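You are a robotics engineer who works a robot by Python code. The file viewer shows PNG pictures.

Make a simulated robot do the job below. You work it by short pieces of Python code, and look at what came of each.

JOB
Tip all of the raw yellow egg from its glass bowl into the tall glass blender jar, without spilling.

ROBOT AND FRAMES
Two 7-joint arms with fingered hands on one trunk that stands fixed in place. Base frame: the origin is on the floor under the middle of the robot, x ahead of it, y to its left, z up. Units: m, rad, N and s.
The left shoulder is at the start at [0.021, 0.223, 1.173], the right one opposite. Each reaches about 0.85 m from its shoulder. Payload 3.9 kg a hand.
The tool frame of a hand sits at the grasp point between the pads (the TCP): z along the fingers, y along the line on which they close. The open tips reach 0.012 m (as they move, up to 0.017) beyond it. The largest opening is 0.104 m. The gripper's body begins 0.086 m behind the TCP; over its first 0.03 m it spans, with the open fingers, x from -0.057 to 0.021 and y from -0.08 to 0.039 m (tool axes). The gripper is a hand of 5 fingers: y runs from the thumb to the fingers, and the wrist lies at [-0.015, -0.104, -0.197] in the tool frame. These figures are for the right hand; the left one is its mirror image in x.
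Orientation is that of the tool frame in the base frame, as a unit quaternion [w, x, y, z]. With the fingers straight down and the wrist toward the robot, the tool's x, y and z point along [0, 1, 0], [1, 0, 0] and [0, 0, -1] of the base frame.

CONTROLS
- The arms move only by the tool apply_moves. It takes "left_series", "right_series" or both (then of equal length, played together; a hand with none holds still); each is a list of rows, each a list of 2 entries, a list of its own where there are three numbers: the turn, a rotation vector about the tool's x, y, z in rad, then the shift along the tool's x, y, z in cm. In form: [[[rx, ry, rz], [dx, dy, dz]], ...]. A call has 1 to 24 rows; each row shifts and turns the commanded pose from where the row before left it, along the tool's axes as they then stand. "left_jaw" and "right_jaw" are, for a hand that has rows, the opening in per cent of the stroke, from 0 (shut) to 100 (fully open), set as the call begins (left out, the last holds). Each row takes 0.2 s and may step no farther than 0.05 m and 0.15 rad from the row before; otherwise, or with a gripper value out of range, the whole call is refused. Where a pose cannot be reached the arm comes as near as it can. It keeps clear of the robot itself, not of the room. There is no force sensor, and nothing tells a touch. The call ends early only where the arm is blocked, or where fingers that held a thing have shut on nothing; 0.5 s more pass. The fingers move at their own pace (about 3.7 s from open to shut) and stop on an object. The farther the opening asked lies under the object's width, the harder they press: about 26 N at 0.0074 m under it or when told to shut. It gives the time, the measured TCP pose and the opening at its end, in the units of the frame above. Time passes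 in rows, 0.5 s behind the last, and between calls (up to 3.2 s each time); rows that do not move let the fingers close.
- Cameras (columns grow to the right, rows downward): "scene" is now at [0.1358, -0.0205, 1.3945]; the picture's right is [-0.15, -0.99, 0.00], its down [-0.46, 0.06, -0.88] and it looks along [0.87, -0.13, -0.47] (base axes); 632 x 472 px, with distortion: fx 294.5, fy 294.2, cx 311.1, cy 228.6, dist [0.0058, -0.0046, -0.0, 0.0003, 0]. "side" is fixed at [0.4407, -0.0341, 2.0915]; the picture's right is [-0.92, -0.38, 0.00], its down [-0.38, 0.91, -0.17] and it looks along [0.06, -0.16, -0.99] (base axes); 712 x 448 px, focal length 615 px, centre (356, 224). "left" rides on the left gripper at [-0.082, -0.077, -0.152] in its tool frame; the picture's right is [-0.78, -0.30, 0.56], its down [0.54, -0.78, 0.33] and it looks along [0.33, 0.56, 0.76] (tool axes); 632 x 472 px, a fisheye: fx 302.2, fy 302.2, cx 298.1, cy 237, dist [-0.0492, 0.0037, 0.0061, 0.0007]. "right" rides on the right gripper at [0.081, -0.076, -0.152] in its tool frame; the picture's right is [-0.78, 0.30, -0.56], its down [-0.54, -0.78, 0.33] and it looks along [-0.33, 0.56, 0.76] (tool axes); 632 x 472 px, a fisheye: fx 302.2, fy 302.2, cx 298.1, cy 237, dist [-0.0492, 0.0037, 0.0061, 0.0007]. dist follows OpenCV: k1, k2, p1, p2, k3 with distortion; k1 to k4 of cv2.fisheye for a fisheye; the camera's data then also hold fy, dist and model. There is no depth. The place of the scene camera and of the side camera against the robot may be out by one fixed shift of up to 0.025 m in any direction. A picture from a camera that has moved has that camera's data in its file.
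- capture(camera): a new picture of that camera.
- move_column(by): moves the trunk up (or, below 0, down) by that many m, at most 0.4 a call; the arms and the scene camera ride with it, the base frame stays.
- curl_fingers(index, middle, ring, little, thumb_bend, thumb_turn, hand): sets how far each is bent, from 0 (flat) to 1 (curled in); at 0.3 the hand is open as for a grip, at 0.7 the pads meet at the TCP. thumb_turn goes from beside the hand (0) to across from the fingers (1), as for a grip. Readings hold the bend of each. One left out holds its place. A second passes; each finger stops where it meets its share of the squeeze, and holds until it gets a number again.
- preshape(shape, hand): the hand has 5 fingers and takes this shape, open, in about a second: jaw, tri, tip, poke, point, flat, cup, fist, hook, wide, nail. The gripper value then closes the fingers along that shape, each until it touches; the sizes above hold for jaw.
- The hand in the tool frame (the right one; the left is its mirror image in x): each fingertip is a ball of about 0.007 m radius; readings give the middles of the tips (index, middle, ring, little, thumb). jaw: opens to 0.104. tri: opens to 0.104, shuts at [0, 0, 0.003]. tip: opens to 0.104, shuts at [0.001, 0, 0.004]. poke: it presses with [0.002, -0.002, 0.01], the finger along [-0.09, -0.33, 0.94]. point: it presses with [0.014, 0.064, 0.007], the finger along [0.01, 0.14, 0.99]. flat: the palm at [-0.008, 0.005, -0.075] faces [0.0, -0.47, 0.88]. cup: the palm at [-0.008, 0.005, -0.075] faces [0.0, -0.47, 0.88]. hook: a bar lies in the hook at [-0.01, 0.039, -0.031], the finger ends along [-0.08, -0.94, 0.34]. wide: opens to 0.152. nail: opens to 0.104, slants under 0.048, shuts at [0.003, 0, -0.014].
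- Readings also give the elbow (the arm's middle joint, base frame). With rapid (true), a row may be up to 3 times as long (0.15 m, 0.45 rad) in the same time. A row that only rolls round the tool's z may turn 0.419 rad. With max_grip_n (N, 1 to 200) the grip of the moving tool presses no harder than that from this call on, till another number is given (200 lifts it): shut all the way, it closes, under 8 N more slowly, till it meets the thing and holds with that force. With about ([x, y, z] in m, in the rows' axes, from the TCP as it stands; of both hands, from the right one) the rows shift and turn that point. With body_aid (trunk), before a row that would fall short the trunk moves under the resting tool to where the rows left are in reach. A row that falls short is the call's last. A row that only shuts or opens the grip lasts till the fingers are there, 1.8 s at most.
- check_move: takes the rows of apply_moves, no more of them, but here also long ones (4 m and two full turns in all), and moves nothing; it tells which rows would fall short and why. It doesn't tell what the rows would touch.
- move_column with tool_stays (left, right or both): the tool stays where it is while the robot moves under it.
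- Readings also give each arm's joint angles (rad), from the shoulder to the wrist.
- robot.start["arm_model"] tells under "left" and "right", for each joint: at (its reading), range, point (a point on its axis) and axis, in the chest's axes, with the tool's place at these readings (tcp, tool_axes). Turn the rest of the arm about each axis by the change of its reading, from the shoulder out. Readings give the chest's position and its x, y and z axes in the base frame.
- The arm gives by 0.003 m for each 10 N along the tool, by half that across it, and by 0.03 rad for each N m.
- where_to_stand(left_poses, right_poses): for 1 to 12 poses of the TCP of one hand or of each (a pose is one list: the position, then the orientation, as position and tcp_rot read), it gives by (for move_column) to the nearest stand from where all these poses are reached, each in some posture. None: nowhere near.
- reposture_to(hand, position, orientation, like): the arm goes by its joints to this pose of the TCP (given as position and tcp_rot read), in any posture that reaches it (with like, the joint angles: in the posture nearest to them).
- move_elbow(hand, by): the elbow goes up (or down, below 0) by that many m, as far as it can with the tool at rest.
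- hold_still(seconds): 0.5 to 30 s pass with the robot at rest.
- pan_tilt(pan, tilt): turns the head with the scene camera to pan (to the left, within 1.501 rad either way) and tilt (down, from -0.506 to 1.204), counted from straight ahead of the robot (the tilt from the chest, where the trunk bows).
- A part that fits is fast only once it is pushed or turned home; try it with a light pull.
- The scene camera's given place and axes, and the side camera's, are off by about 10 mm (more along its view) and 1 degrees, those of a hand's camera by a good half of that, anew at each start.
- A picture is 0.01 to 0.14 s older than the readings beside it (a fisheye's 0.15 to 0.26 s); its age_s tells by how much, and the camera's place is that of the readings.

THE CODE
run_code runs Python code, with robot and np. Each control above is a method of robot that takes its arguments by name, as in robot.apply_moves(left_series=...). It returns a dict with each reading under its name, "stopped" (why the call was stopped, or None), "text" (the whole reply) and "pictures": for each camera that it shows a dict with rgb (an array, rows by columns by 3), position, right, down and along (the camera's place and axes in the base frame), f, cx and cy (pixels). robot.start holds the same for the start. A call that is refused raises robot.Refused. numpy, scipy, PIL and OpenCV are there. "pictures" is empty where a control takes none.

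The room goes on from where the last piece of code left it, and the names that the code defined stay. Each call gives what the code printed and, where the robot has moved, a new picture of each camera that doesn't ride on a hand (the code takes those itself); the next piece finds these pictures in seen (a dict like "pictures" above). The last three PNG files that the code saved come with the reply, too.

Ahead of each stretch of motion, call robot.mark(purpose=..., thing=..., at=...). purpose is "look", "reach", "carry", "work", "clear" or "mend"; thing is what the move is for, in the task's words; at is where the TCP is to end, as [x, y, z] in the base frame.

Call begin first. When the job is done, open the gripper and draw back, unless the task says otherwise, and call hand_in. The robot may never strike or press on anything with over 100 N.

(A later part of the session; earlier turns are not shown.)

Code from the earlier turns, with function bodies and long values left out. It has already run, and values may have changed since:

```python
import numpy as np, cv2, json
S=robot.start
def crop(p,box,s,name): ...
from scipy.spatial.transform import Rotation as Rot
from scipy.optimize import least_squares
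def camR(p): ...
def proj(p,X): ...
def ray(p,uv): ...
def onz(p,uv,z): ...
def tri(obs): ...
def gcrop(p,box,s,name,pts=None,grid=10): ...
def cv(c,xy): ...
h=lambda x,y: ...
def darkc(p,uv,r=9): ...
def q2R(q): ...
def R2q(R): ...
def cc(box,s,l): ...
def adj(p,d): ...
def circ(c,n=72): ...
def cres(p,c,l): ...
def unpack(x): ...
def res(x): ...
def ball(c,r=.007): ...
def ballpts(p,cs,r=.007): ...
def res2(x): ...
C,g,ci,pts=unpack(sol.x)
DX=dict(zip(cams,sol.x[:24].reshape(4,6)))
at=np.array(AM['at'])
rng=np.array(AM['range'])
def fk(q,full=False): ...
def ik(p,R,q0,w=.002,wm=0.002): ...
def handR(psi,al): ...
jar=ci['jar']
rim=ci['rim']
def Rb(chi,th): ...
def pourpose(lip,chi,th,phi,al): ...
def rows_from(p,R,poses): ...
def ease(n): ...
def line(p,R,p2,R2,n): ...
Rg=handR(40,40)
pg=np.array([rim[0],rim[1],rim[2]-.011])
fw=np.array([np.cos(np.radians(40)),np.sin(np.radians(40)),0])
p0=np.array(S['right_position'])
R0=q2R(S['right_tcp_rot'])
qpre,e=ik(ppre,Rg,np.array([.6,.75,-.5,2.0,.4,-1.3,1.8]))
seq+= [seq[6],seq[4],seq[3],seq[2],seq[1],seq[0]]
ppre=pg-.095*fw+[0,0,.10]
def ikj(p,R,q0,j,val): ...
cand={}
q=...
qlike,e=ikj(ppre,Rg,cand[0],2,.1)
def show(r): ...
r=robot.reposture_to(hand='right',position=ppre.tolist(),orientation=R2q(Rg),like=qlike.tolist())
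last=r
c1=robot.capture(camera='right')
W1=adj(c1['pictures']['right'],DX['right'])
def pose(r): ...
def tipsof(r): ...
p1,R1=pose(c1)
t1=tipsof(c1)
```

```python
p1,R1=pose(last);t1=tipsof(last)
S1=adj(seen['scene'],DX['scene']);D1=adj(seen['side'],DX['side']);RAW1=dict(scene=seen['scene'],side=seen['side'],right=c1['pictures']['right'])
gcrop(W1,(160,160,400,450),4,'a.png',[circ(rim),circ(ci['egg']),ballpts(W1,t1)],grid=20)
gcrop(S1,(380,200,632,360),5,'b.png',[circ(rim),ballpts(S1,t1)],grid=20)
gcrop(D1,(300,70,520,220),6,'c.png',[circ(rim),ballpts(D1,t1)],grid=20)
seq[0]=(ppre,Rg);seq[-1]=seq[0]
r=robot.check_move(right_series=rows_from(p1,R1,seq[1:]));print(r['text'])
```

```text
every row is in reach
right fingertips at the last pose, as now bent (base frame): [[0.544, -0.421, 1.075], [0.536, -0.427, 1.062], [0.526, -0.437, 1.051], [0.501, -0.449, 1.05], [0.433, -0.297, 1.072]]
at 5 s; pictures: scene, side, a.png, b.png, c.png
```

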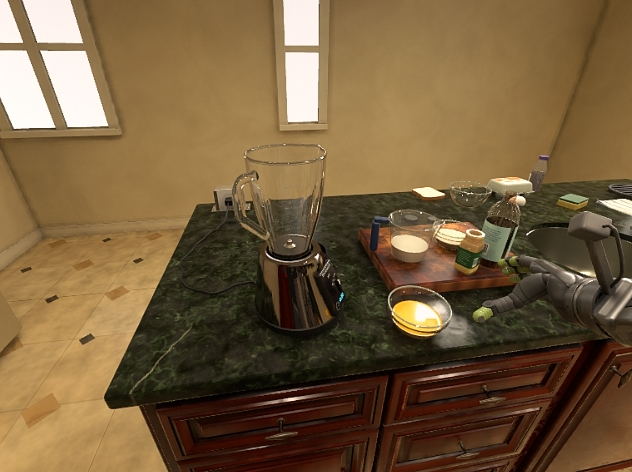

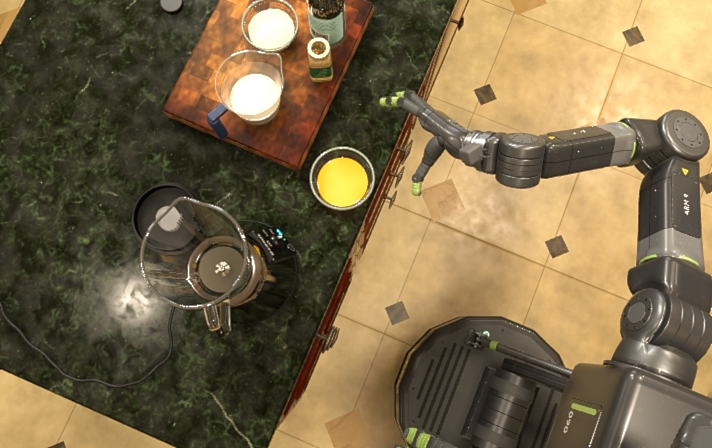

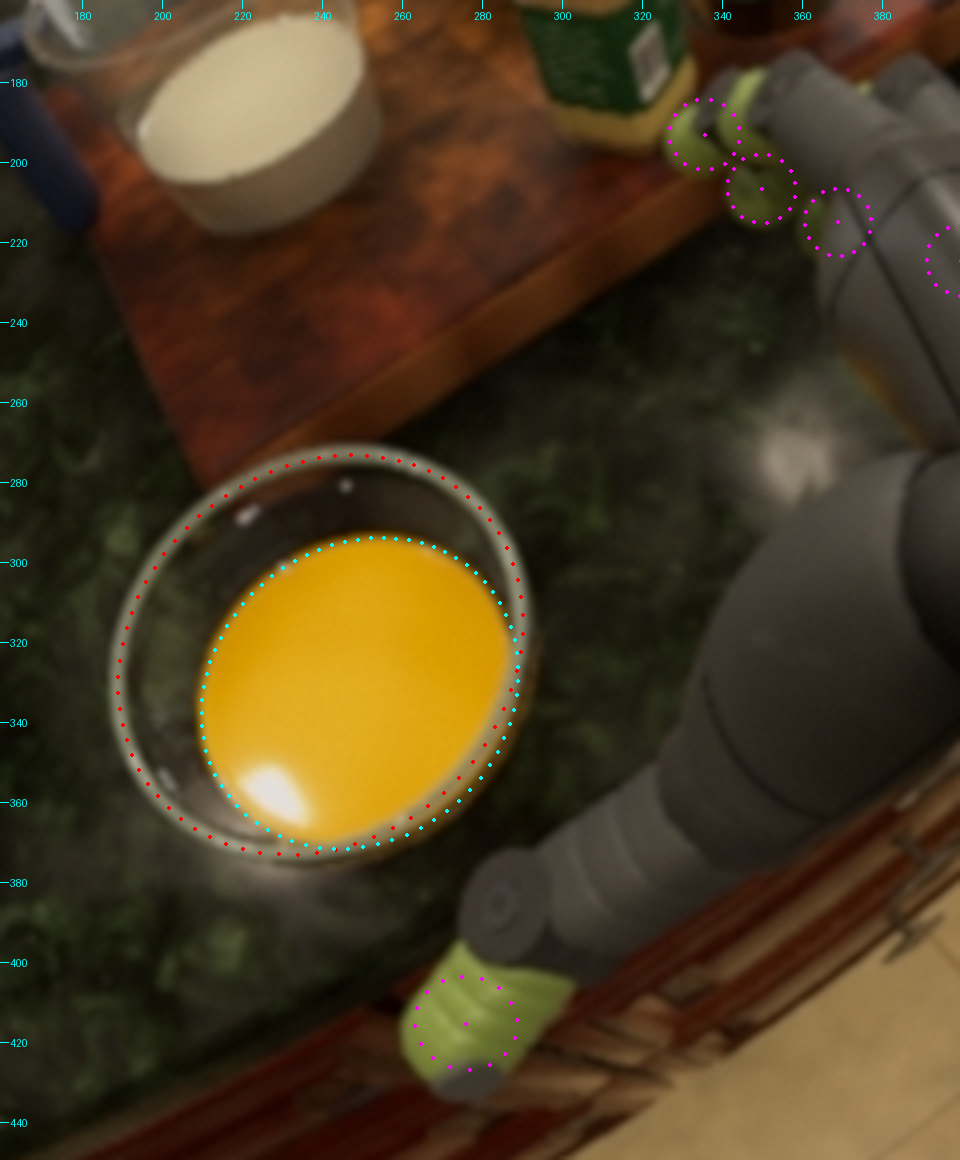

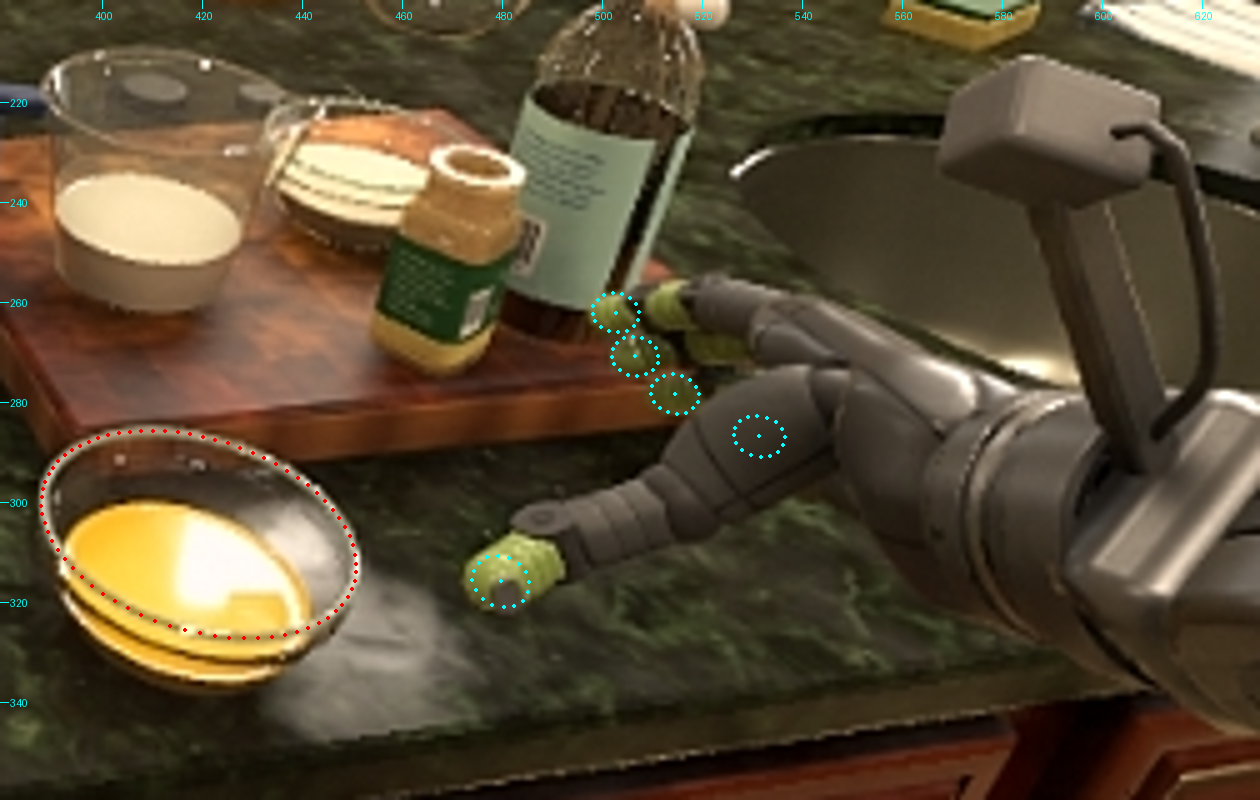

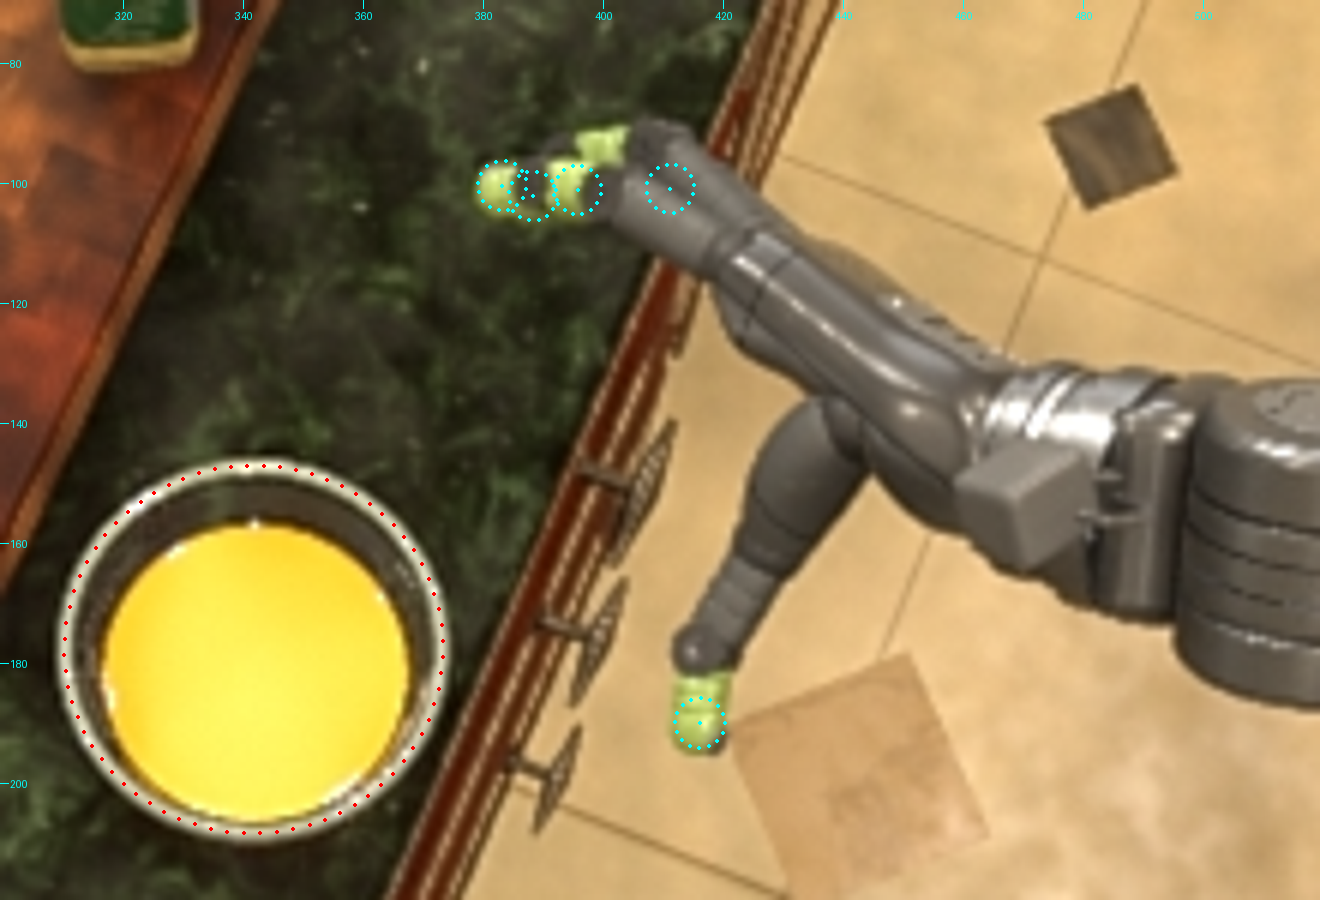

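```python
def tt(obs,p,R):
    X,e=tri(obs);return (R.T@(X-p)).round(4),e
a=lambda x,y:(W1,cc((160,160),4,[(x,y)])[0]);b=lambda x,y:(S1,cc((380,200),5,[(x,y)])[0]);c=lambda x,y:(D1,cc((300,70),6,[(x,y)])[0])
print('thumb IP',tt([a(502,902),b(540,518),c(693,652)],p1,R1))
print('thumb nail',tt([a(468,1085),b(506,594)],p1,R1))
print('thumb MCP',tt([a(700,810),b(680,500),c(757,555)],p1,R1))
print('index DIP',tt([a(720,110),b(640,300),c(540,185)],p1,R1))
print('index PIP',tt([a(775,95),b(695,297),c(602,190)],p1,R1))
print('jaw thumb IP',tt([(C['right'],np.array([282,367.])),(C['side'],np.array([619,162.5]))],p0,R0))
def onx(p,uv,pt,Rt,x):
    d=Rt.T@ray(p,uv);o=Rt.T@(p['position']-pt);return (o+d*(x-o[0])/d[0]).round(4)
print('jaw thumb IP on x',onx(C['right'],(282,367),p0,R0,.008))
print('jaw thumb MCP on x',onx(C['right'],(338,350),p0,R0,.0))
gcrop(D1,(365,75,455,205),9,'a.png',grid=10)
```

```text
thumb IP (array([ 0.0079, -0.0656, -0.0261]), [array([-1.2, -0.5]), array([0. , 0.3]), array([ 0.2, -0.2])])
thumb nail (array([ 0.0003, -0.0917, -0.0204]), [array([-1.2, -0.6]), array([0.5, 0.4])])
thumb MCP (array([ 0.0005, -0.0486, -0.053 ]), [array([ 2., -3.]), array([-2.5, -0.6]), array([1.6, 0.4])])
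index DIP (array([ 0.0118,  0.0757, -0.0276]), [array([0.4, 0.9]), array([ 0.8, -0.3]), array([-0.7,  0.3])])
index PIP (array([ 0.013 ,  0.0647, -0.047 ]), [array([0.8, 1.7]), array([ 0.6, -0.6]), array([-0.6,  0.1])])
jaw thumb IP (array([ 0.007 , -0.0538, -0.016 ]), [array([-0.5, -0.3]), array([ 0.2, -0.3])])
jaw thumb IP on x [ 0.008  -0.0543 -0.0185]
jaw thumb MCP on x [ 0.     -0.0425 -0.0514]
at 5 s; pictures: a.png
```

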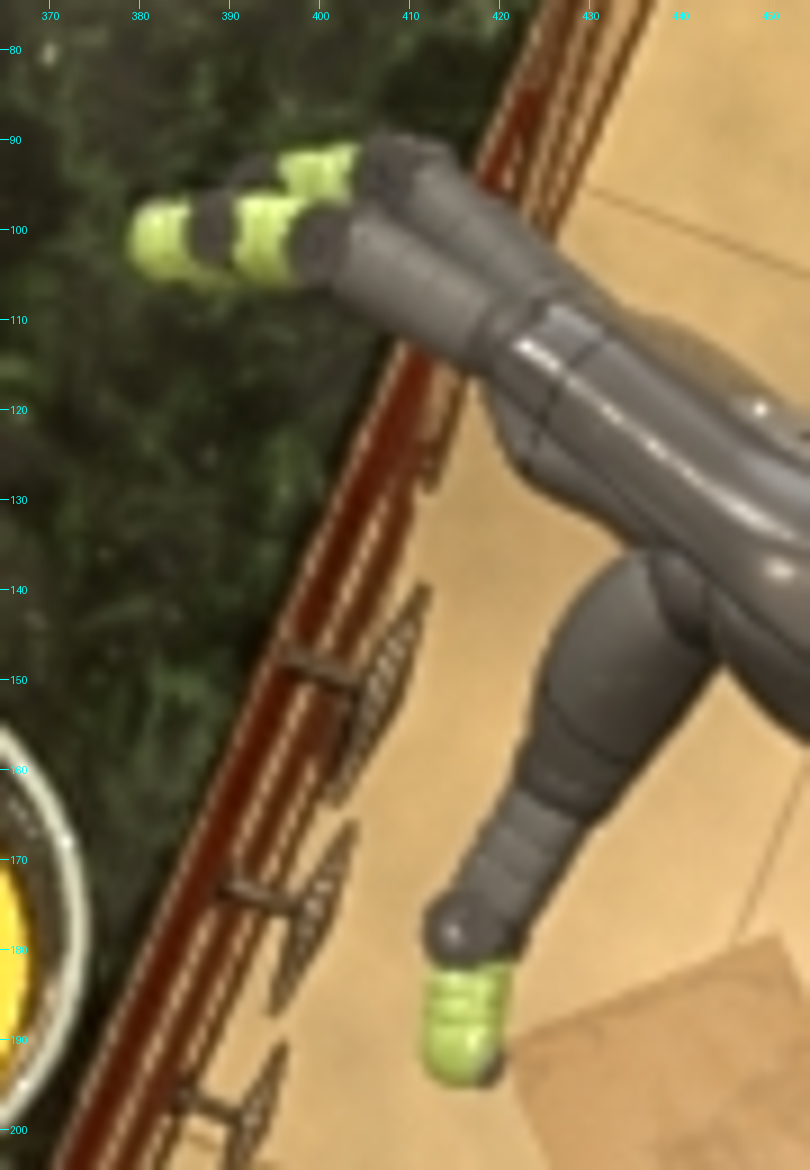

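```python
for nm,uv,x in [('mid PIP',(407.6,93.5),-.011),('mid DIP',(393.5,96),-.011),('idx PIP',(400.5,101.5),.008),('idx DIP',(388,100.5),.007),('idx MCP',(421,113),.011)]:
    print(nm,onx(D1,uv,p1,R1,x))
print('mid PIP',tt([a(915,92),(D1,np.array([407.6,93.5]))],p1,R1))
print('jaw idx PIP',tt([(C['right'],np.array([338,215.])),(C['side'],np.array([528,119.]))],p0,R0))
print('jaw idx DIP',tt([(C['right'],np.array([322,221.])),(C['side'],np.array([514,123.]))],p0,R0))
def ontri(uv,tip,L):
    d=R0.T@ray(C['side'],uv);o=R0.T@(C['side']['position']-p0)
    bq=d@(o-tip);t=-bq-np.sqrt(max(bq*bq-((o-tip)@(o-tip)-L*L),0));return (o+d*t).round(4)
ft=np.array(S['right_fingertips'])
print('jaw idx',ontri((514,123),ft[0],.017),ontri((528,119),ft[0],.039))
print('jaw mid',ontri((510,104),ft[1],.017),ontri((519,91),ft[1],.042))
print('jaw ring',ontri((531,75),ft[2],.04))
```

```text
mid PIP [-0.011   0.0787 -0.0538]
mid DIP [-0.011   0.0879 -0.0262]
idx PIP [ 0.008   0.0652 -0.0464]
idx DIP [ 0.007   0.0786 -0.0234]
idx MCP [ 0.011   0.0286 -0.0774]
mid PIP (array([-0.0068,  0.0773, -0.0575]), [array([-1.6,  0.8]), array([ 0.6, -0.5])])
jaw idx PIP (array([ 0.0094,  0.0467, -0.0335]), [array([1.6, 0.8]), array([-0.7,  1.1])])
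jaw idx DIP (array([ 0.0077,  0.0548, -0.0102]), [array([0.7, 0.3]), array([-0.3,  0.5])])
jaw idx [ 0.0087  0.0552 -0.0139] [ 0.0086  0.0466 -0.0346]
jaw mid [-0.0093  0.0656 -0.012 ] [-0.0131  0.0648 -0.0379]
jaw ring [-0.0319  0.06   -0.0401]
at 5 s; pictures: none, as the robot has not moved
```

```python
from scipy.optimize import linprog
from scipy.interpolate import interp1d
FM={
'index':([.14,.3,.7],[[(.011,.028,-.077),(.008,.065,-.0465),(.007,.077,-.0265),(.0063,.0834,-.014)],[(.011,.028,-.077),(.008,.0467,-.034),(.007,.0548,-.011),(.006,.0585,.003)],[(.011,.028,-.077),(.008,.02,-.031),(.007,.012,-.01),(.006,.007,.004)]]),
'middle':([.16,.3,.7],[[(-.009,.032,-.075),(-.011,.078,-.054),(-.011,.086,-.028),(-.011,.083,-.0126)],[(-.009,.032,-.075),(-.011,.0648,-.038),(-.011,.0656,-.012),(-.011,.059,.004)],[(-.009,.032,-.075),(-.011,.035,-.026),(-.011,.02,-.005),(-.011,.007,.004)]]),
'ring':([.13,.3,.7],[[(-.028,.028,-.077),(-.028,.074,-.057),(-.028,.085,-.033),(-.028,.084,-.0174)],[(-.028,.028,-.077),(-.028,.06,-.04),(-.028,.063,-.015),(-.028,.059,0)],[(-.028,.028,-.077),(-.028,.033,-.03),(-.028,.02,-.009),(-.027,.008,0)]]),
'little':([0,.3,.7],[[(-.046,.022,-.08),(-.046,.058,-.065),(-.046,.071,-.05),(-.0457,.0768,-.037)],[(-.046,.022,-.08),(-.045,.05,-.052),(-.044,.057,-.033),(-.043,.057,-.019)],[(-.046,.022,-.08),(-.045,.028,-.04),(-.044,.02,-.022),(-.042,.01,-.012)]]),
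'thumb':([0,.3,.7],[[(0,-.0486,-.053),(0,-.057,-.04),(0,-.0656,-.026),(0,-.0832,-.016)],[(0,-.0425,-.0514),(0,-.048,-.035),(0,-.054,-.018),(0,-.0595,.002)],[(0,-.025,-.046),(0,-.023,-.03),(0,-.02,-.014),(0,-.008,.003)]])}
BS=np.linspace(0.0,.6,121)
CH={}
for k,(bb,pp) in FM.items():
    Q=interp1d(bb,np.array(pp),axis=0,fill_value='extrapolate')(BS)
    CH[k]=np.concatenate([Q[:,i,None]+(Q[:,i+1,None]-Q[:,i,None])*np.linspace(0,1,14)[None,:,None] for i in range(3)],1)
prof=np.array([(.0587,0),(.0587,-.011),(.056,-.014),(.0535,-.023),(.050,-.032),(.043,-.043),(.028,-.053)])
def sdf(X):
    r=np.hypot(X[...,0],X[...,1]);q=np.stack([r,X[...,2]],-1)[...,None,:]
    A=prof[:-1];D=prof[1:]-A;t=np.clip(((q-A)*D).sum(-1)/(D*D).sum(-1),0,1);e=q-(A+t[...,None]*D);d=np.linalg.norm(e,axis=-1)
    i=d.argmin(-1);e=np.take_along_axis(e,i[...,None,None],-2)[...,0,:];d=d.min(-1)
    n=np.stack([e[...,0]*X[...,0]/r,e[...,0]*X[...,1]/r,e[...,1]],-1)/d[...,None]
    return d-.002,n
def contacts(p,R,fingers):
    out={}
    for k in fingers:
        rad=.008 if k=='thumb' else .007
        X=p+CH[k]@R.T;d,n=sdf(X);m=d.min(1)-rad
        i=np.argmax(m<0)
        if i==0: return None
        j=d[i].argmin();out[k]=(BS[i],X[i,j]-n[i,j]*rad,-n[i,j],j,X[i,-1])
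    return out
def feas(ct,mu,gs,F=20):
    ks=list(ct);n=len(ks);ang=np.arange(8)*np.pi/4
    G=np.zeros((6,8*n))
    for i,k in enumerate(ks):
        _,c,nn,_,_=ct[k];t1=np.cross(nn,[0,0,1.]);t1/=np.linalg.norm(t1);t2=np.cross(nn,t1)
        E=nn+mu*(np.outer(np.cos(ang),t1)+np.outer(np.sin(ang),t2))
        G[:3,8*i:8*i+8]=E.T;G[3:,8*i:8*i+8]=np.cross(c-[0,0,-.034],E).T*20
    Sx=np.kron(np.eye(n),np.ones(8))[:-1];sh=F/(n-1)
    for gv in gs:
        if linprog(np.zeros(8*n),A_ub=np.r_[Sx,-Sx],b_ub=np.r_[[sh*1.3]*(n-1),[-sh*.7]*(n-1)],A_eq=G,b_eq=np.r_[-gv,0,0,0]).status!=0: return False
    return True
ld=np.array([np.cos(.7),np.sin(.7),0])
GS=[3*np.array([0,0,-1.]),2.8*(ld*np.sin(1.)+[0,0,-np.cos(1.)]),2*(ld*np.sin(2.)+[0,0,-np.cos(2.)])]
def needmu(ct):
    lo,hi=0,1.28
    for _ in range(6):
        m=(lo+hi)/2
        if feas(ct,m,GS):hi=m
        else:lo=m
    return hi
def gpose(al,ro,f,l,u): return np.array([f,l,u]),Rot.from_euler('x',ro,degrees=True).as_matrix()@handR(0,al)
import itertools,time
t=time.time();RES=[]
F3=['index','middle','ring','thumb']
for al,ro,f,l,u in itertools.product((25,35,45),(-6,0),(-.008,0,.008,.016),(0,.01,.018),(-.01,-.016,-.022)):
    p,R=gpose(al,ro,f,l,u);ct=contacts(p,R,F3)
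    if ct is None: continue
    low=min((p+CH['little'][[0,60]]@R.T)[...,2].min(),ct['ring'][4][2])-.008
    RES.append((needmu(ct),al,ro,f,l,u,round(low+.055,3),[round(float(v[0]),2) for v in ct.values()],[int(v[3]) for v in ct.values()]))
RES.sort(key=lambda x:x[0]);print(time.time()-t,len(RES))
for x in RES[:45]:print(x)
print([x for x in RES if x[1:6] in[(35,0,0,0,-.01),(45,0,0,0,-.01)]])
```

```text
4.449576377868652 153
(0.33999999999999997, 45, 0, 0.008, 0.018, -0.016, np.float64(0.014), [0.12, 0.15, 0.18, 0.32], [34, 41, 41, 20])
(0.38, 25, 0, 0, 0.018, -0.01, np.float64(0.006), [0.13, 0.17, 0.2, 0.36], [35, 41, 41, 32])
(0.38, 35, 0, 0.008, 0.01, -0.016, np.float64(0.007), [0.15, 0.22, 0.25, 0.13], [26, 41, 41, 17])
(0.38, 45, 0, 0, 0.018, -0.016, np.float64(0.014), [0.12, 0.17, 0.21, 0.35], [35, 41, 41, 22])
(0.4, 25, -6, 0.008, 0.018, -0.016, np.float64(0.006), [0.12, 0.15, 0.19, 0.34], [37, 41, 41, 18])
(0.4, 25, 0, -0.008, 0.018, -0.01, np.float64(0.006), [0.14, 0.18, 0.22, 0.37], [37, 41, 41, 39])
(0.4, 35, 0, 0, 0.01, -0.01, np.float64(0.013), [0.18, 0.21, 0.25, 0.23], [36, 41, 41, 25])
(0.4, 35, 0, 0.008, 0.018, -0.016, np.float64(0.007), [0.11, 0.17, 0.2, 0.32], [31, 37, 41, 17])
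(0.4, 45, 0, -0.008, 0.018, -0.016, np.float64(0.014), [0.13, 0.18, 0.24, 0.37], [35, 40, 41, 35])
(0.42000000000000004, 25, 0, 0, 0.018, -0.016, np.float64(0.0), [0.11, 0.18, 0.21, 0.36], [25, 41, 41, 31])
(0.42000000000000004, 25, 0, 0.008, 0.018, -0.01, np.float64(0.006), [0.12, 0.15, 0.18, 0.33], [34, 41, 41, 19])
(0.42000000000000004, 35, -6, 0.008, 0.018, -0.022, np.float64(0.007), [0.1, 0.15, 0.18, 0.34], [34, 41, 6, 15])
(0.42000000000000004, 45, 0, 0, 0.01, -0.016, np.float64(0.014), [0.16, 0.22, 0.27, 0.2], [31, 36, 41, 22])
(0.44, 25, -6, 0, 0.018, -0.016, np.float64(0.006), [0.13, 0.16, 0.21, 0.37], [38, 41, 41, 24])
(0.44, 25, 0, 0.008, 0.01, -0.01, np.float64(0.006), [0.17, 0.21, 0.24, 0.16], [31, 40, 41, 18])
(0.44, 35, 0, 0.008, 0.018, -0.01, np.float64(0.013), [0.13, 0.15, 0.18, 0.34], [38, 41, 41, 23])
(0.45999999999999996, 35, -6, -0.008, 0.01, -0.016, np.float64(0.013), [0.18, 0.21, 0.28, 0.3], [39, 41, 41, 29])
(0.45999999999999996, 35, -6, 0, 0.018, -0.022, np.float64(0.007), [0.12, 0.17, 0.22, 0.37], [35, 41, 41, 20])
(0.45999999999999996, 35, -6, 0.008, 0.01, -0.016, np.float64(0.013), [0.17, 0.2, 0.24, 0.14], [37, 41, 41, 11])
(0.45999999999999996, 35, 0, -0.008, 0.018, -0.01, np.float64(0.013), [0.14, 0.17, 0.22, 0.37], [40, 41, 41, 38])
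(0.45999999999999996, 35, 0, -0.008, 0.018, -0.016, np.float64(0.007), [0.13, 0.19, 0.24, 0.38], [32, 41, 41, 35])
(0.45999999999999996, 35, 0, 0.008, 0.01, -0.01, np.float64(0.013), [0.17, 0.2, 0.24, 0.19], [35, 41, 41, 24])
(0.48, 25, -6, -0.008, 0.018, -0.022, np.float64(0.0), [0.12, 0.19, 0.24, 0.42], [31, 41, 41, 39])
(0.48, 25, -6, 0, 0.01, -0.016, np.float64(0.006), [0.17, 0.21, 0.26, 0.24], [35, 41, 41, 21])
(0.48, 35, -6, 0, 0.01, -0.022, np.float64(0.007), [0.15, 0.23, 0.28, 0.23], [31, 41, 41, 17])
(0.48, 35, 0, 0, 0, -0.01, np.float64(0.013), [0.23, 0.28, 0.32, 0.04], [32, 41, 41, 27])
(0.48, 35, 0, 0, 0.01, -0.016, np.float64(0.007), [0.16, 0.23, 0.27, 0.2], [29, 41, 41, 19])
(0.48, 45, 0, -0.008, 0.018, -0.022, np.float64(0.008), [0.12, 0.2, 0.26, 0.38], [27, 41, 41, 30])
(0.48, 45, 0, 0, 0.01, -0.01, np.float64(0.02), [0.18, 0.2, 0.24, 0.24], [38, 41, 41, 27])
(0.48, 45, 0, 0, 0.01, -0.022, np.float64(0.006), [0.14, 0.24, 0.29, 0.15], [25, 41, 41, 16])
(0.48, 45, 0, 0, 0.018, -0.022, np.float64(0.008), [0.1, 0.18, 0.23, 0.34], [27, 41, 41, 16])
(0.48, 45, 0, 0.008, 0.01, -0.01, np.float64(0.02), [0.18, 0.2, 0.23, 0.21], [37, 41, 41, 27])
(0.5, 25, -6, 0.008, 0.01, -0.016, np.float64(0.006), [0.16, 0.2, 0.25, 0.16], [33, 41, 41, 10])
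(0.5, 25, 0, -0.008, 0.018, -0.016, np.float64(0.0), [0.13, 0.2, 0.24, 0.38], [26, 41, 41, 35])
(0.5, 25, 0, 0, 0, -0.01, np.float64(0.006), [0.23, 0.28, 0.32, 0.01], [29, 41, 41, 21])
(0.5, 35, -6, 0, 0.01, -0.016, np.float64(0.013), [0.17, 0.2, 0.26, 0.23], [38, 41, 41, 17])
(0.5, 35, -6, 0.008, 0.01, -0.022, np.float64(0.007), [0.14, 0.21, 0.25, 0.12], [30, 35, 8, 4])
(0.5, 45, -6, -0.008, 0.01, -0.022, np.float64(0.011), [0.16, 0.23, 0.3, 0.29], [34, 37, 41, 22])
(0.5, 45, -6, 0, 0.01, -0.022, np.float64(0.014), [0.15, 0.21, 0.27, 0.2], [33, 38, 41, 11])
(0.5, 45, 0, -0.008, 0.01, -0.01, np.float64(0.019), [0.18, 0.21, 0.27, 0.28], [38, 41, 41, 30])
(0.5, 45, 0, 0.016, 0.018, -0.01, np.float64(0.02), [0.14, 0.14, 0.15, 0.35], [40, 41, 35, 25])
(0.52, 25, -6, 0, 0.018, -0.01, np.float64(0.012), [0.17, 0.16, 0.19, 0.36], [41, 41, 41, 34])
(0.52, 25, 0, -0.008, 0.01, -0.01, np.float64(0.006), [0.18, 0.23, 0.27, 0.29], [35, 41, 41, 31])
(0.52, 25, 0, -0.008, 0.01, -0.016, np.float64(0.0), [0.18, 0.24, 0.29, 0.29], [25, 41, 41, 31])
(0.52, 25, 0, 0, 0.01, -0.016, np.float64(0.0), [0.15, 0.23, 0.27, 0.22], [24, 41, 41, 18])
[(0.48, 35, 0, 0, 0, -0.01, np.float64(0.013), [0.23, 0.28, 0.32, 0.04], [32, 41, 41, 27]), (1.06, 45, 0, 0, 0, -0.01, np.float64(0.017), [0.23, 0.27, 0.32, 0.07], [33, 38, 41, 27])]
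at 5 s; pictures: none, as the robot has not moved
```

```python
RES=[];t=time.time()
pert=[(0,0,0),(.002,0,.002),(-.002,0,.002),(.002,0,-.002),(-.002,0,-.002),(0,.002,0),(0,-.002,0)]
for al,ro,f,l,u in itertools.product((33,40),(0,4),(-.007,-.003,.001),(.015,.019,.023),(-.009,-.012,-.015)):
    ms=[];js=[]
    for d in pert:
        p,R=gpose(al,ro,f+d[0],l+d[1],u+d[2]);ct=contacts(p,R,F3)
        ms.append(needmu(ct) if ct else 2);js.append(int(ct['thumb'][3]) if ct else 0)
    p,R=gpose(al,ro,f,l,u);ct=contacts(p,R,F3)
    if not ct: continue
    c4=contacts(p,R,['index','middle','ring','little','thumb'])
    low=min((p+CH['little'][[0,30]]@R.T)[...,2].min(),ct['ring'][4][2])-.008
    RES.append((round(float(np.mean(ms)),2),round(max(ms),2),round(needmu(c4),2) if c4 else None,al,ro,f,l,u,round(float(low+.055),3),[round(float(v[0]),2) for v in ct.values()],js))
RES.sort(key=lambda x:x[0]+x[1]);print(time.time()-t)
for x in RES[:40]:print(x)
```

```text
26.063732385635376
(0.33, 0.4, 0.34, 33, 0, 0.001, 0.023, -0.015, 0.01, [0.1, 0.14, 0.18, 0.41], [35, 34, 37, 33, 33, 35, 33])
(0.35, 0.38, 0.36, 33, 4, 0.001, 0.023, -0.009, 0.011, [0.1, 0.14, 0.17, 0.41], [33, 34, 35, 31, 35, 36, 32])
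(0.34, 0.4, 0.32, 40, 4, 0.001, 0.019, -0.009, 0.017, [0.12, 0.15, 0.19, 0.36], [32, 34, 34, 30, 31, 33, 32])
(0.35, 0.4, 0.34, 40, 4, 0.001, 0.015, -0.009, 0.017, [0.14, 0.18, 0.21, 0.33], [32, 33, 34, 29, 30, 32, 31])
(0.35, 0.4, 0.38, 40, 4, 0.001, 0.023, -0.012, 0.014, [0.1, 0.14, 0.18, 0.4], [31, 32, 33, 25, 33, 34, 30])
(0.36, 0.4, 0.4, 40, 4, -0.003, 0.023, -0.012, 0.014, [0.1, 0.15, 0.18, 0.41], [35, 33, 38, 33, 38, 38, 32])
(0.37, 0.4, 0.38, 33, 4, -0.003, 0.023, -0.009, 0.011, [0.1, 0.14, 0.18, 0.41], [37, 35, 39, 35, 39, 39, 34])
(0.36, 0.44, 0.3, 33, 0, 0.001, 0.023, -0.012, 0.013, [0.1, 0.14, 0.17, 0.41], [36, 34, 38, 34, 36, 38, 33])
(0.39, 0.42, 0.36, 33, 4, -0.003, 0.023, -0.012, 0.008, [0.1, 0.16, 0.18, 0.41], [37, 35, 39, 35, 39, 39, 34])
(0.37, 0.44, 0.34, 33, 4, 0.001, 0.019, -0.009, 0.011, [0.12, 0.17, 0.19, 0.36], [31, 33, 34, 26, 30, 32, 31])
(0.38, 0.44, 0.34, 33, 0, -0.003, 0.023, -0.012, 0.013, [0.1, 0.14, 0.18, 0.41], [39, 38, 41, 36, 37, 39, 37])
(0.38, 0.44, 0.34, 33, 4, 0.001, 0.015, -0.009, 0.011, [0.14, 0.19, 0.21, 0.32], [30, 32, 33, 25, 29, 31, 30])
(0.38, 0.44, 0.38, 40, 0, -0.003, 0.023, -0.015, 0.016, [0.1, 0.14, 0.18, 0.41], [36, 37, 38, 34, 35, 36, 35])
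(0.39, 0.44, 0.34, 33, 0, -0.003, 0.019, -0.012, 0.013, [0.12, 0.16, 0.21, 0.38], [35, 32, 36, 32, 36, 37, 32])
(0.39, 0.44, 0.42, 33, 0, -0.003, 0.019, -0.015, 0.01, [0.12, 0.18, 0.21, 0.38], [34, 32, 36, 32, 33, 35, 32])
(0.37, 0.46, 0.42, 33, 0, -0.003, 0.023, -0.015, 0.01, [0.1, 0.15, 0.19, 0.41], [36, 37, 38, 33, 34, 36, 35])
(0.39, 0.44, 0.42, 33, 4, -0.007, 0.023, -0.009, 0.011, [0.11, 0.15, 0.2, 0.41], [40, 39, 41, 39, 41, 41, 38])
(0.39, 0.44, 0.4, 33, 4, -0.003, 0.023, -0.015, 0.005, [0.09, 0.16, 0.2, 0.41], [37, 35, 39, 35, 37, 38, 34])
(0.39, 0.44, 0.42, 40, 4, -0.007, 0.023, -0.012, 0.014, [0.1, 0.16, 0.2, 0.41], [39, 38, 41, 38, 40, 41, 37])
(0.39, 0.44, 0.4, 40, 4, -0.003, 0.019, -0.009, 0.017, [0.12, 0.17, 0.2, 0.37], [33, 34, 35, 31, 32, 33, 33])
(0.39, 0.44, 0.34, 40, 4, 0.001, 0.015, -0.012, 0.014, [0.14, 0.2, 0.22, 0.32], [29, 30, 31, 24, 25, 29, 27])
(0.37, 0.46, 0.32, 40, 4, 0.001, 0.023, -0.009, 0.017, [0.1, 0.14, 0.17, 0.4], [33, 34, 35, 31, 33, 34, 33])
(0.4, 0.44, 0.4, 40, 4, -0.007, 0.023, -0.009, 0.017, [0.11, 0.15, 0.2, 0.41], [39, 38, 41, 38, 41, 41, 37])
(0.37, 0.48, 0.36, 40, 4, 0.001, 0.019, -0.012, 0.014, [0.12, 0.17, 0.2, 0.36], [30, 31, 32, 24, 25, 30, 29])
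(0.39, 0.46, 0.36, 33, 4, 0.001, 0.023, -0.012, 0.008, [0.09, 0.15, 0.18, 0.41], [33, 31, 35, 23, 35, 36, 25])
(0.39, 0.46, 0.4, 40, 4, -0.003, 0.015, -0.009, 0.017, [0.14, 0.19, 0.23, 0.33], [32, 34, 34, 30, 31, 33, 32])
(0.42, 0.44, 0.4, 33, 4, -0.007, 0.023, -0.012, 0.008, [0.1, 0.17, 0.2, 0.41], [40, 39, 41, 39, 40, 41, 38])
(0.4, 0.46, 0.38, 40, 4, -0.003, 0.023, -0.009, 0.017, [0.1, 0.14, 0.18, 0.41], [35, 35, 38, 33, 38, 38, 33])
(0.41, 0.46, 0.38, 33, 0, -0.007, 0.019, -0.012, 0.013, [0.13, 0.17, 0.22, 0.38], [38, 36, 40, 36, 37, 39, 36])
(0.41, 0.46, 0.42, 33, 4, -0.003, 0.019, -0.009, 0.011, [0.12, 0.17, 0.2, 0.37], [32, 34, 35, 30, 34, 34, 32])
(0.41, 0.46, 0.4, 33, 4, 0.001, 0.015, -0.012, 0.008, [0.14, 0.2, 0.23, 0.32], [25, 29, 30, 22, 23, 25, 25])
(0.41, 0.46, 0.42, 40, 4, -0.007, 0.023, -0.015, 0.011, [0.1, 0.17, 0.21, 0.41], [39, 38, 41, 37, 37, 39, 37])
(0.41, 0.46, 0.38, 40, 4, 0.001, 0.015, -0.015, 0.01, [0.13, 0.2, 0.23, 0.3], [24, 25, 26, 21, 22, 24, 24])
(0.41, 0.48, 0.44, 40, 0, -0.007, 0.019, -0.015, 0.015, [0.12, 0.18, 0.23, 0.38], [36, 35, 38, 34, 34, 36, 34])
(0.41, 0.48, 0.4, 40, 4, 0.001, 0.023, -0.015, 0.011, [0.09, 0.15, 0.18, 0.4], [24, 29, 33, 22, 22, 34, 24])
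(0.43, 0.46, 0.42, 33, 4, 0.001, 0.019, -0.012, 0.008, [0.11, 0.18, 0.2, 0.36], [25, 30, 31, 23, 24, 25, 25])
(0.43, 0.46, 0.4, 40, 4, 0.001, 0.019, -0.015, 0.011, [0.1, 0.18, 0.21, 0.35], [24, 25, 29, 21, 22, 24, 24])
(0.42, 0.48, 0.38, 33, 0, -0.007, 0.023, -0.012, 0.013, [0.12, 0.15, 0.2, 0.41], [39, 41, 41, 37, 38, 40, 39])
(0.42, 0.48, 0.48, 33, 4, 0.001, 0.023, -0.015, 0.005, [0.08, 0.15, 0.18, 0.4], [22, 24, 35, 20, 35, 36, 22])
(0.44, 0.46, 0.42, 33, 4, -0.003, 0.019, -0.012, 0.008, [0.12, 0.18, 0.21, 0.37], [32, 31, 34, 24, 34, 34, 29])
at 5 s; pictures: none, as the robot has not moved
```

```python
PSI=40;Rz=Rot.from_euler('z',PSI,degrees=True).as_matrix()
bc=np.array([rim[0],rim[1],rim[2]+.0005])
pl,Rl_=gpose(36,2,-.002,.020,-.0115)
pg=bc+Rz@pl;Rg=Rz@Rl_
F4=['index','middle','ring','little','thumb']
for k,v in contacts(pl,Rl_,F4).items():print(k,v[:4])
OPEN=dict(index=.02,middle=.06,ring=.07,little=0,thumb=.15)
path=line(p1,R1,pg,Rg,11)
for p,R in path:
    print(p.round(3),[round(float(sdf((p+CH[k][int(round(b/.005))]@R.T-bc))[0].min()-.0075),4) for k,b in OPEN.items()],round(min((p+CH[k][int(round(b/.005))]@R.T)[:,2].min() for k,b in OPEN.items())-.008,3),round(max((p+CH[k][int(round(b/.005))]@R.T)[:,0].max() for k,b in OPEN.items())+.008,3))
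```

```text
index (np.float64(0.115), array([-0.0146, -0.0587,  0.0009]), array([ 0.216 ,  0.8662, -0.4507]), np.int64(35))
middle (np.float64(0.16), array([-0.017 , -0.0574, -0.0118]), array([0.2321, 0.7825, 0.5777]), np.int64(41))
ring (np.float64(0.2), array([-0.0238, -0.0473, -0.0282]), array([0.4193, 0.8324, 0.3624]), np.int64(41))
little (np.float64(0.28), array([-0.0392, -0.0336, -0.033 ]), array([0.65  , 0.5572, 0.5169]), np.int64(41))
thumb (np.float64(0.38), array([-0.0087,  0.0598, -0.0041]), array([ 0.1443, -0.9895, -0.    ]), np.int64(33))
[ 0.497 -0.353  1.059] [0.1322, 0.1253, 0.119, 0.1244, 0.1009] 1.04 0.558
[ 0.501 -0.348  1.053] [0.1238, 0.1168, 0.1104, 0.1156, 0.0935] 1.033 0.562
[ 0.506 -0.341  1.044] [0.1113, 0.1042, 0.0977, 0.1027, 0.0826] 1.023 0.568
[ 0.513 -0.332  1.032] [0.096, 0.0887, 0.0822, 0.0869, 0.0696] 1.011 0.574
[ 0.521 -0.322  1.019] [0.0793, 0.072, 0.0655, 0.0699, 0.0559] 0.997 0.582
[ 0.529 -0.312  1.005] [0.0624, 0.0552, 0.0492, 0.0533, 0.0428] 0.982 0.59
[ 0.537 -0.302  0.992] [0.0468, 0.0402, 0.0353, 0.0393, 0.032] 0.968 0.597
[ 0.544 -0.293  0.98 ] [0.0337, 0.0285, 0.0257, 0.0288, 0.0236] 0.955 0.604
[ 0.549 -0.285  0.971] [0.0241, 0.0216, 0.0192, 0.0219, 0.0171] 0.945 0.61
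[ 0.553 -0.281  0.964] [0.0178, 0.0181, 0.0168, 0.0197, 0.0141] 0.938 0.613
[ 0.554 -0.279  0.962] [0.0155, 0.0159, 0.0139, 0.019, 0.0131] 0.936 0.615
at 5 s; pictures: none, as the robot has not moved
```

```python
pl,Rl_=gpose(36,1.5,-.002,.020,-.0135)
pg=bc+Rz@pl;Rg=Rz@Rl_
robot.mark(purpose='reach',thing='glass bowl of raw egg',at=pg.round(3).tolist())
r=robot.curl_fingers(index=.03,middle=.08,ring=.11,little=.12,thumb_bend=.2,hand='right');show(r)
p,R=pose(r)
r=robot.apply_moves(right_series=rows_from(p,R,line(p,R,pg,Rg,10)),max_grip_n=20);show(r);last=r
def look():
    global W,SC,SD,RAW
    RAW={c:robot.capture(camera=c)['pictures'][c] for c in ('right','scene','side')}
    W,SC,SD=[adj(RAW[c],DX[c]) for c in ('right','scene','side')]
def err(r,pp,RR):
    p,R=pose(r);print('err',(p-pp).round(4),np.degrees(Rot.from_matrix(R@RR.T).as_rotvec()).round(2))
err(r,pg,Rg);look();t2=tipsof(r)
gcrop(W,(120,120,460,450),3,'a.png',[circ(rim),ballpts(W,t2)],grid=20)
gcrop(SC,(360,240,540,370),6,'b.png',[circ(rim),ballpts(SC,t2)],grid=20)
gcrop(SD,(290,110,450,240),7,'c.png',[circ(rim),ballpts(SD,t2)],grid=20)
```

```text
stopped None
time_s 5.9
right_position [0.4958, -0.3548, 1.0618]
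right_tcp_rot [-0.144, 0.852, 0.311, 0.397]
right_gripper_width 0.148
right_shape fingers
right_bend [0.01, 0.14, 0.11, 0.11, 0.26, 1.0]
right_fingertips [[0.0108, 0.094, -0.021], [-0.0112, 0.087, -0.006], [-0.0316, 0.0855, -0.012], [-0.0483, 0.069, -0.0286], [-0.0185, -0.0649, -0.0037]]
right_joint angles [0.307, 1.264, -0.073, 2.197, 0.749, -1.127, 1.88]
right_elbow [0.0655, -0.5359, 1.0819]
chest position [-0.0188, -0.0018, 1.1733]
stopped None
time_s 8.3
right_position [0.5547, -0.2771, 0.962]
right_tcp_rot [-0.166, 0.839, 0.298, 0.424]
right_gripper_width 0.1492
right_shape fingers
right_bend [0.0, 0.08, 0.11, 0.11, 0.28, 1.0]
right_fingertips [[0.0107, 0.0951, -0.0229], [-0.0102, 0.0948, -0.01], [-0.0316, 0.0855, -0.012], [-0.0483, 0.069, -0.0286], [-0.0185, -0.0649, -0.0037]]
right_joint angles [0.415, 0.852, -0.387, 2.04, 0.316, -1.082, 1.918]
right_elbow [0.1194, -0.463, 0.9741]
chest position [-0.0188, -0.0004, 1.1746]
err [0.0005 0.0017 0.0021] [ 0.09 -0.13 -0.14]
at 8 s; pictures: scene, side, a.png, b.png, c.png
```

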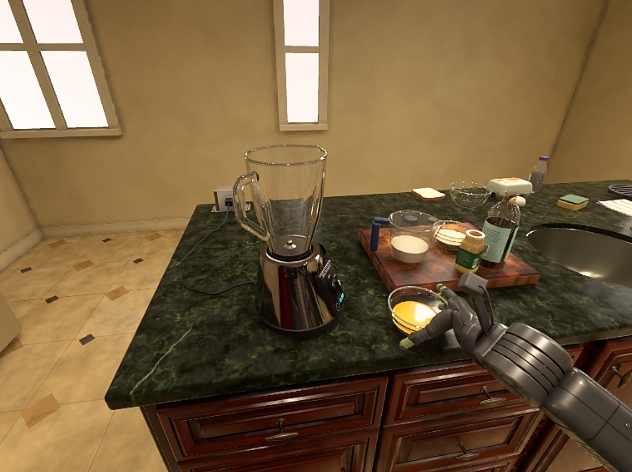

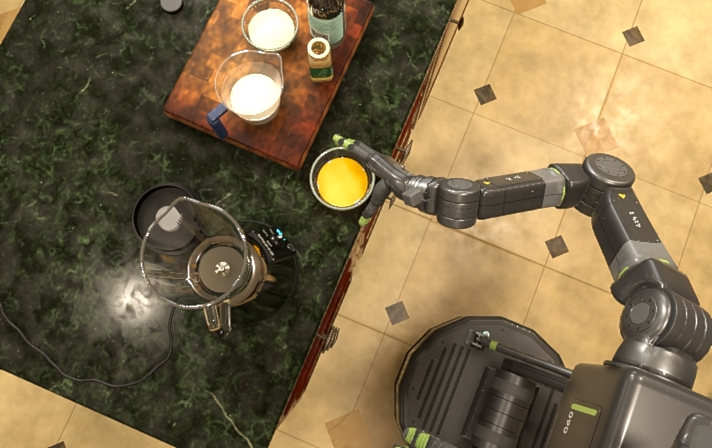

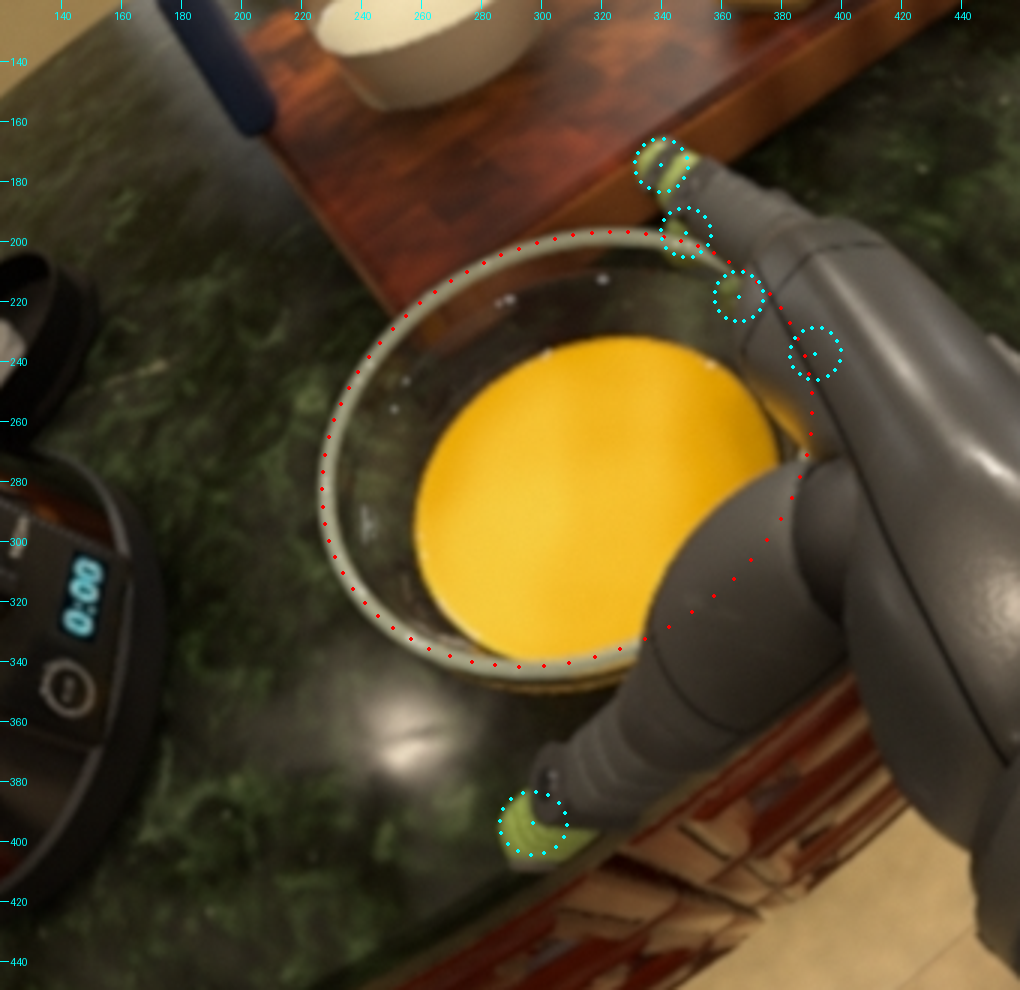

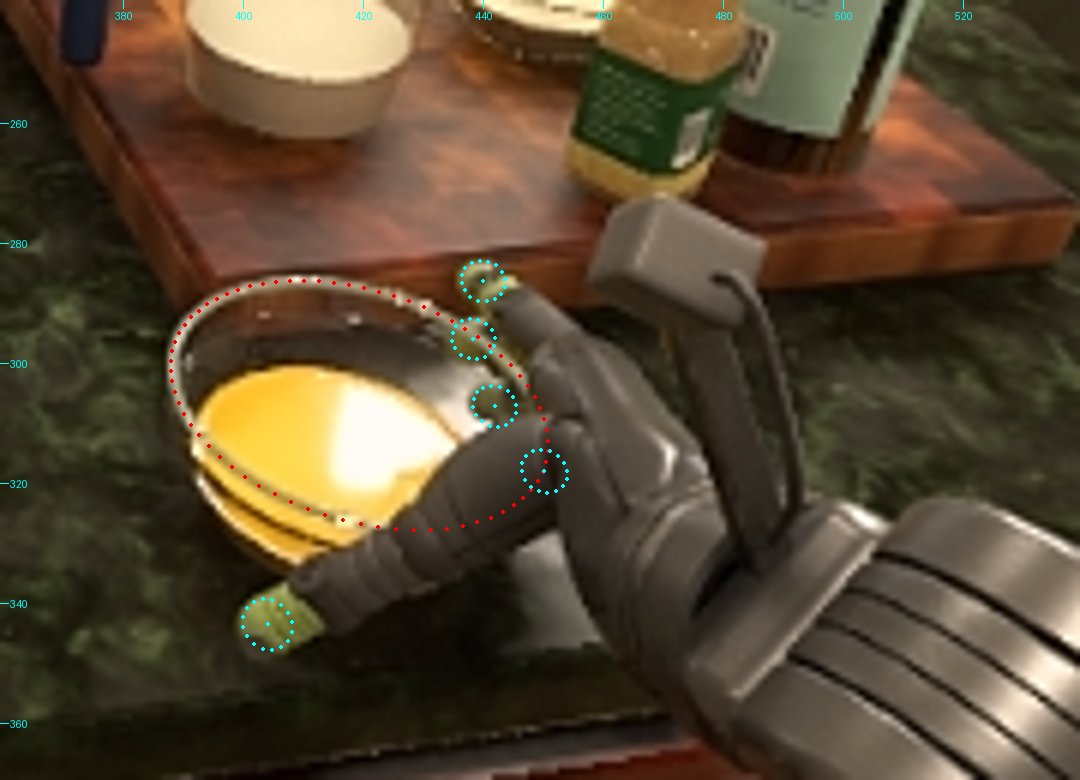

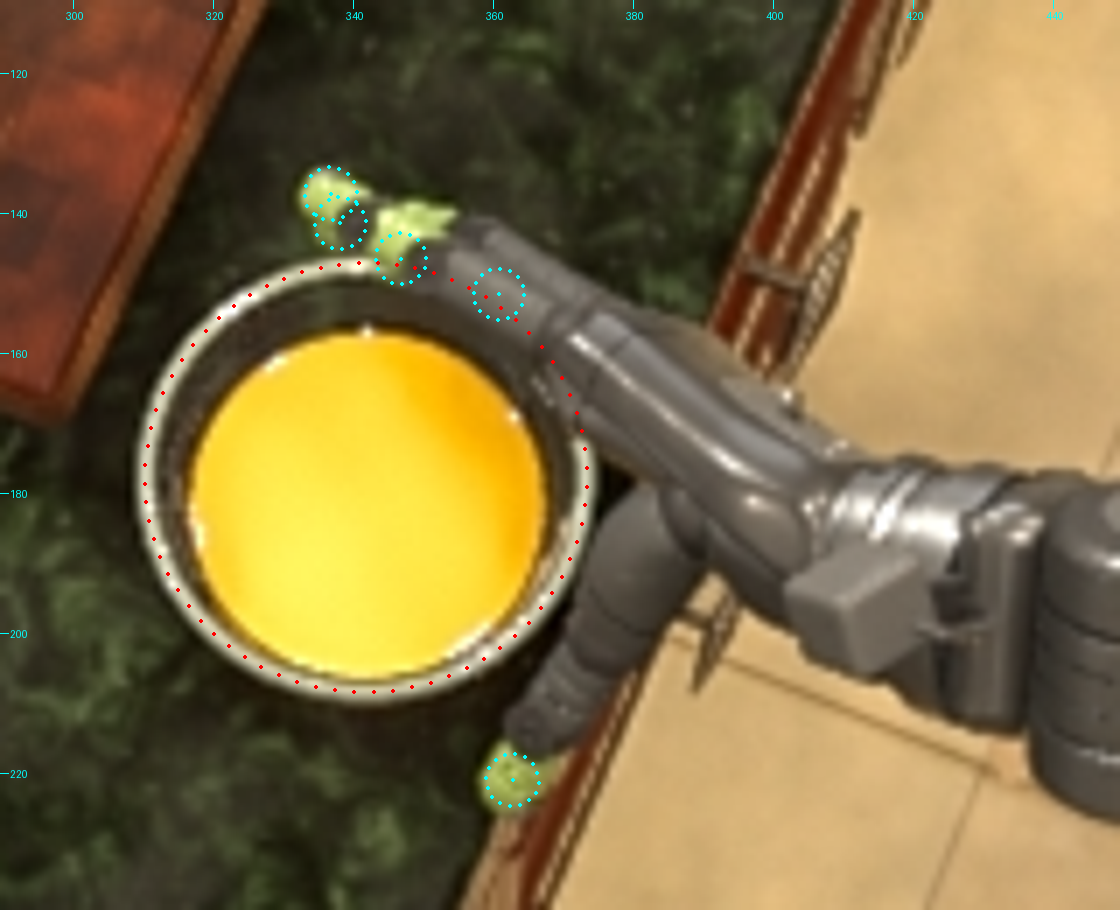

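```python
robot.mark(purpose='reach',thing='glass bowl of raw egg',at=pg.round(3).tolist())
r=robot.curl_fingers(index=.07,middle=.13,ring=.16,little=.2,thumb_bend=.34,thumb_turn=.98,hand='right');show(r);last=r
look();t2=tipsof(r);print((t2-bc)@Rz)
gcrop(W,(120,120,460,450),3,'a.png',[circ(rim),ballpts(W,t2)],grid=20)
gcrop(SC,(360,240,540,370),6,'b.png',[circ(rim),ballpts(SC,t2)],grid=20)
gcrop(SD,(290,110,450,240),7,'c.png',[circ(rim),ballpts(SD,t2)],grid=20)
```

```text
stopped None
time_s 9.6
right_position [0.5544, -0.2767, 0.9618]
right_tcp_rot [-0.167, 0.839, 0.299, 0.422]
right_gripper_width 0.1312
right_shape fingers
right_bend [0.07, 0.11, 0.16, 0.21, 0.33, 1.0]
right_fingertips [[0.0106, 0.0889, -0.0169], [-0.0111, 0.0899, -0.0072], [-0.0299, 0.0784, -0.0093], [-0.0462, 0.0638, -0.0231], [0.0036, -0.0546, 0.0033]]
right_joint angles [0.415, 0.852, -0.387, 2.04, 0.316, -1.082, 1.918]
right_elbow [0.119, -0.4669, 0.9729]
chest position [-0.0189, -0.0003, 1.1746]
[[-0.0079 -0.0679  0.0045]
 [-0.0128 -0.0682 -0.0188]
 [-0.0256 -0.0564 -0.0325]
 [-0.0463 -0.0416 -0.0371]
 [ 0.0042  0.0761 -0.0091]]
at 10 s; pictures: scene, side, a.png, b.png, c.png
```

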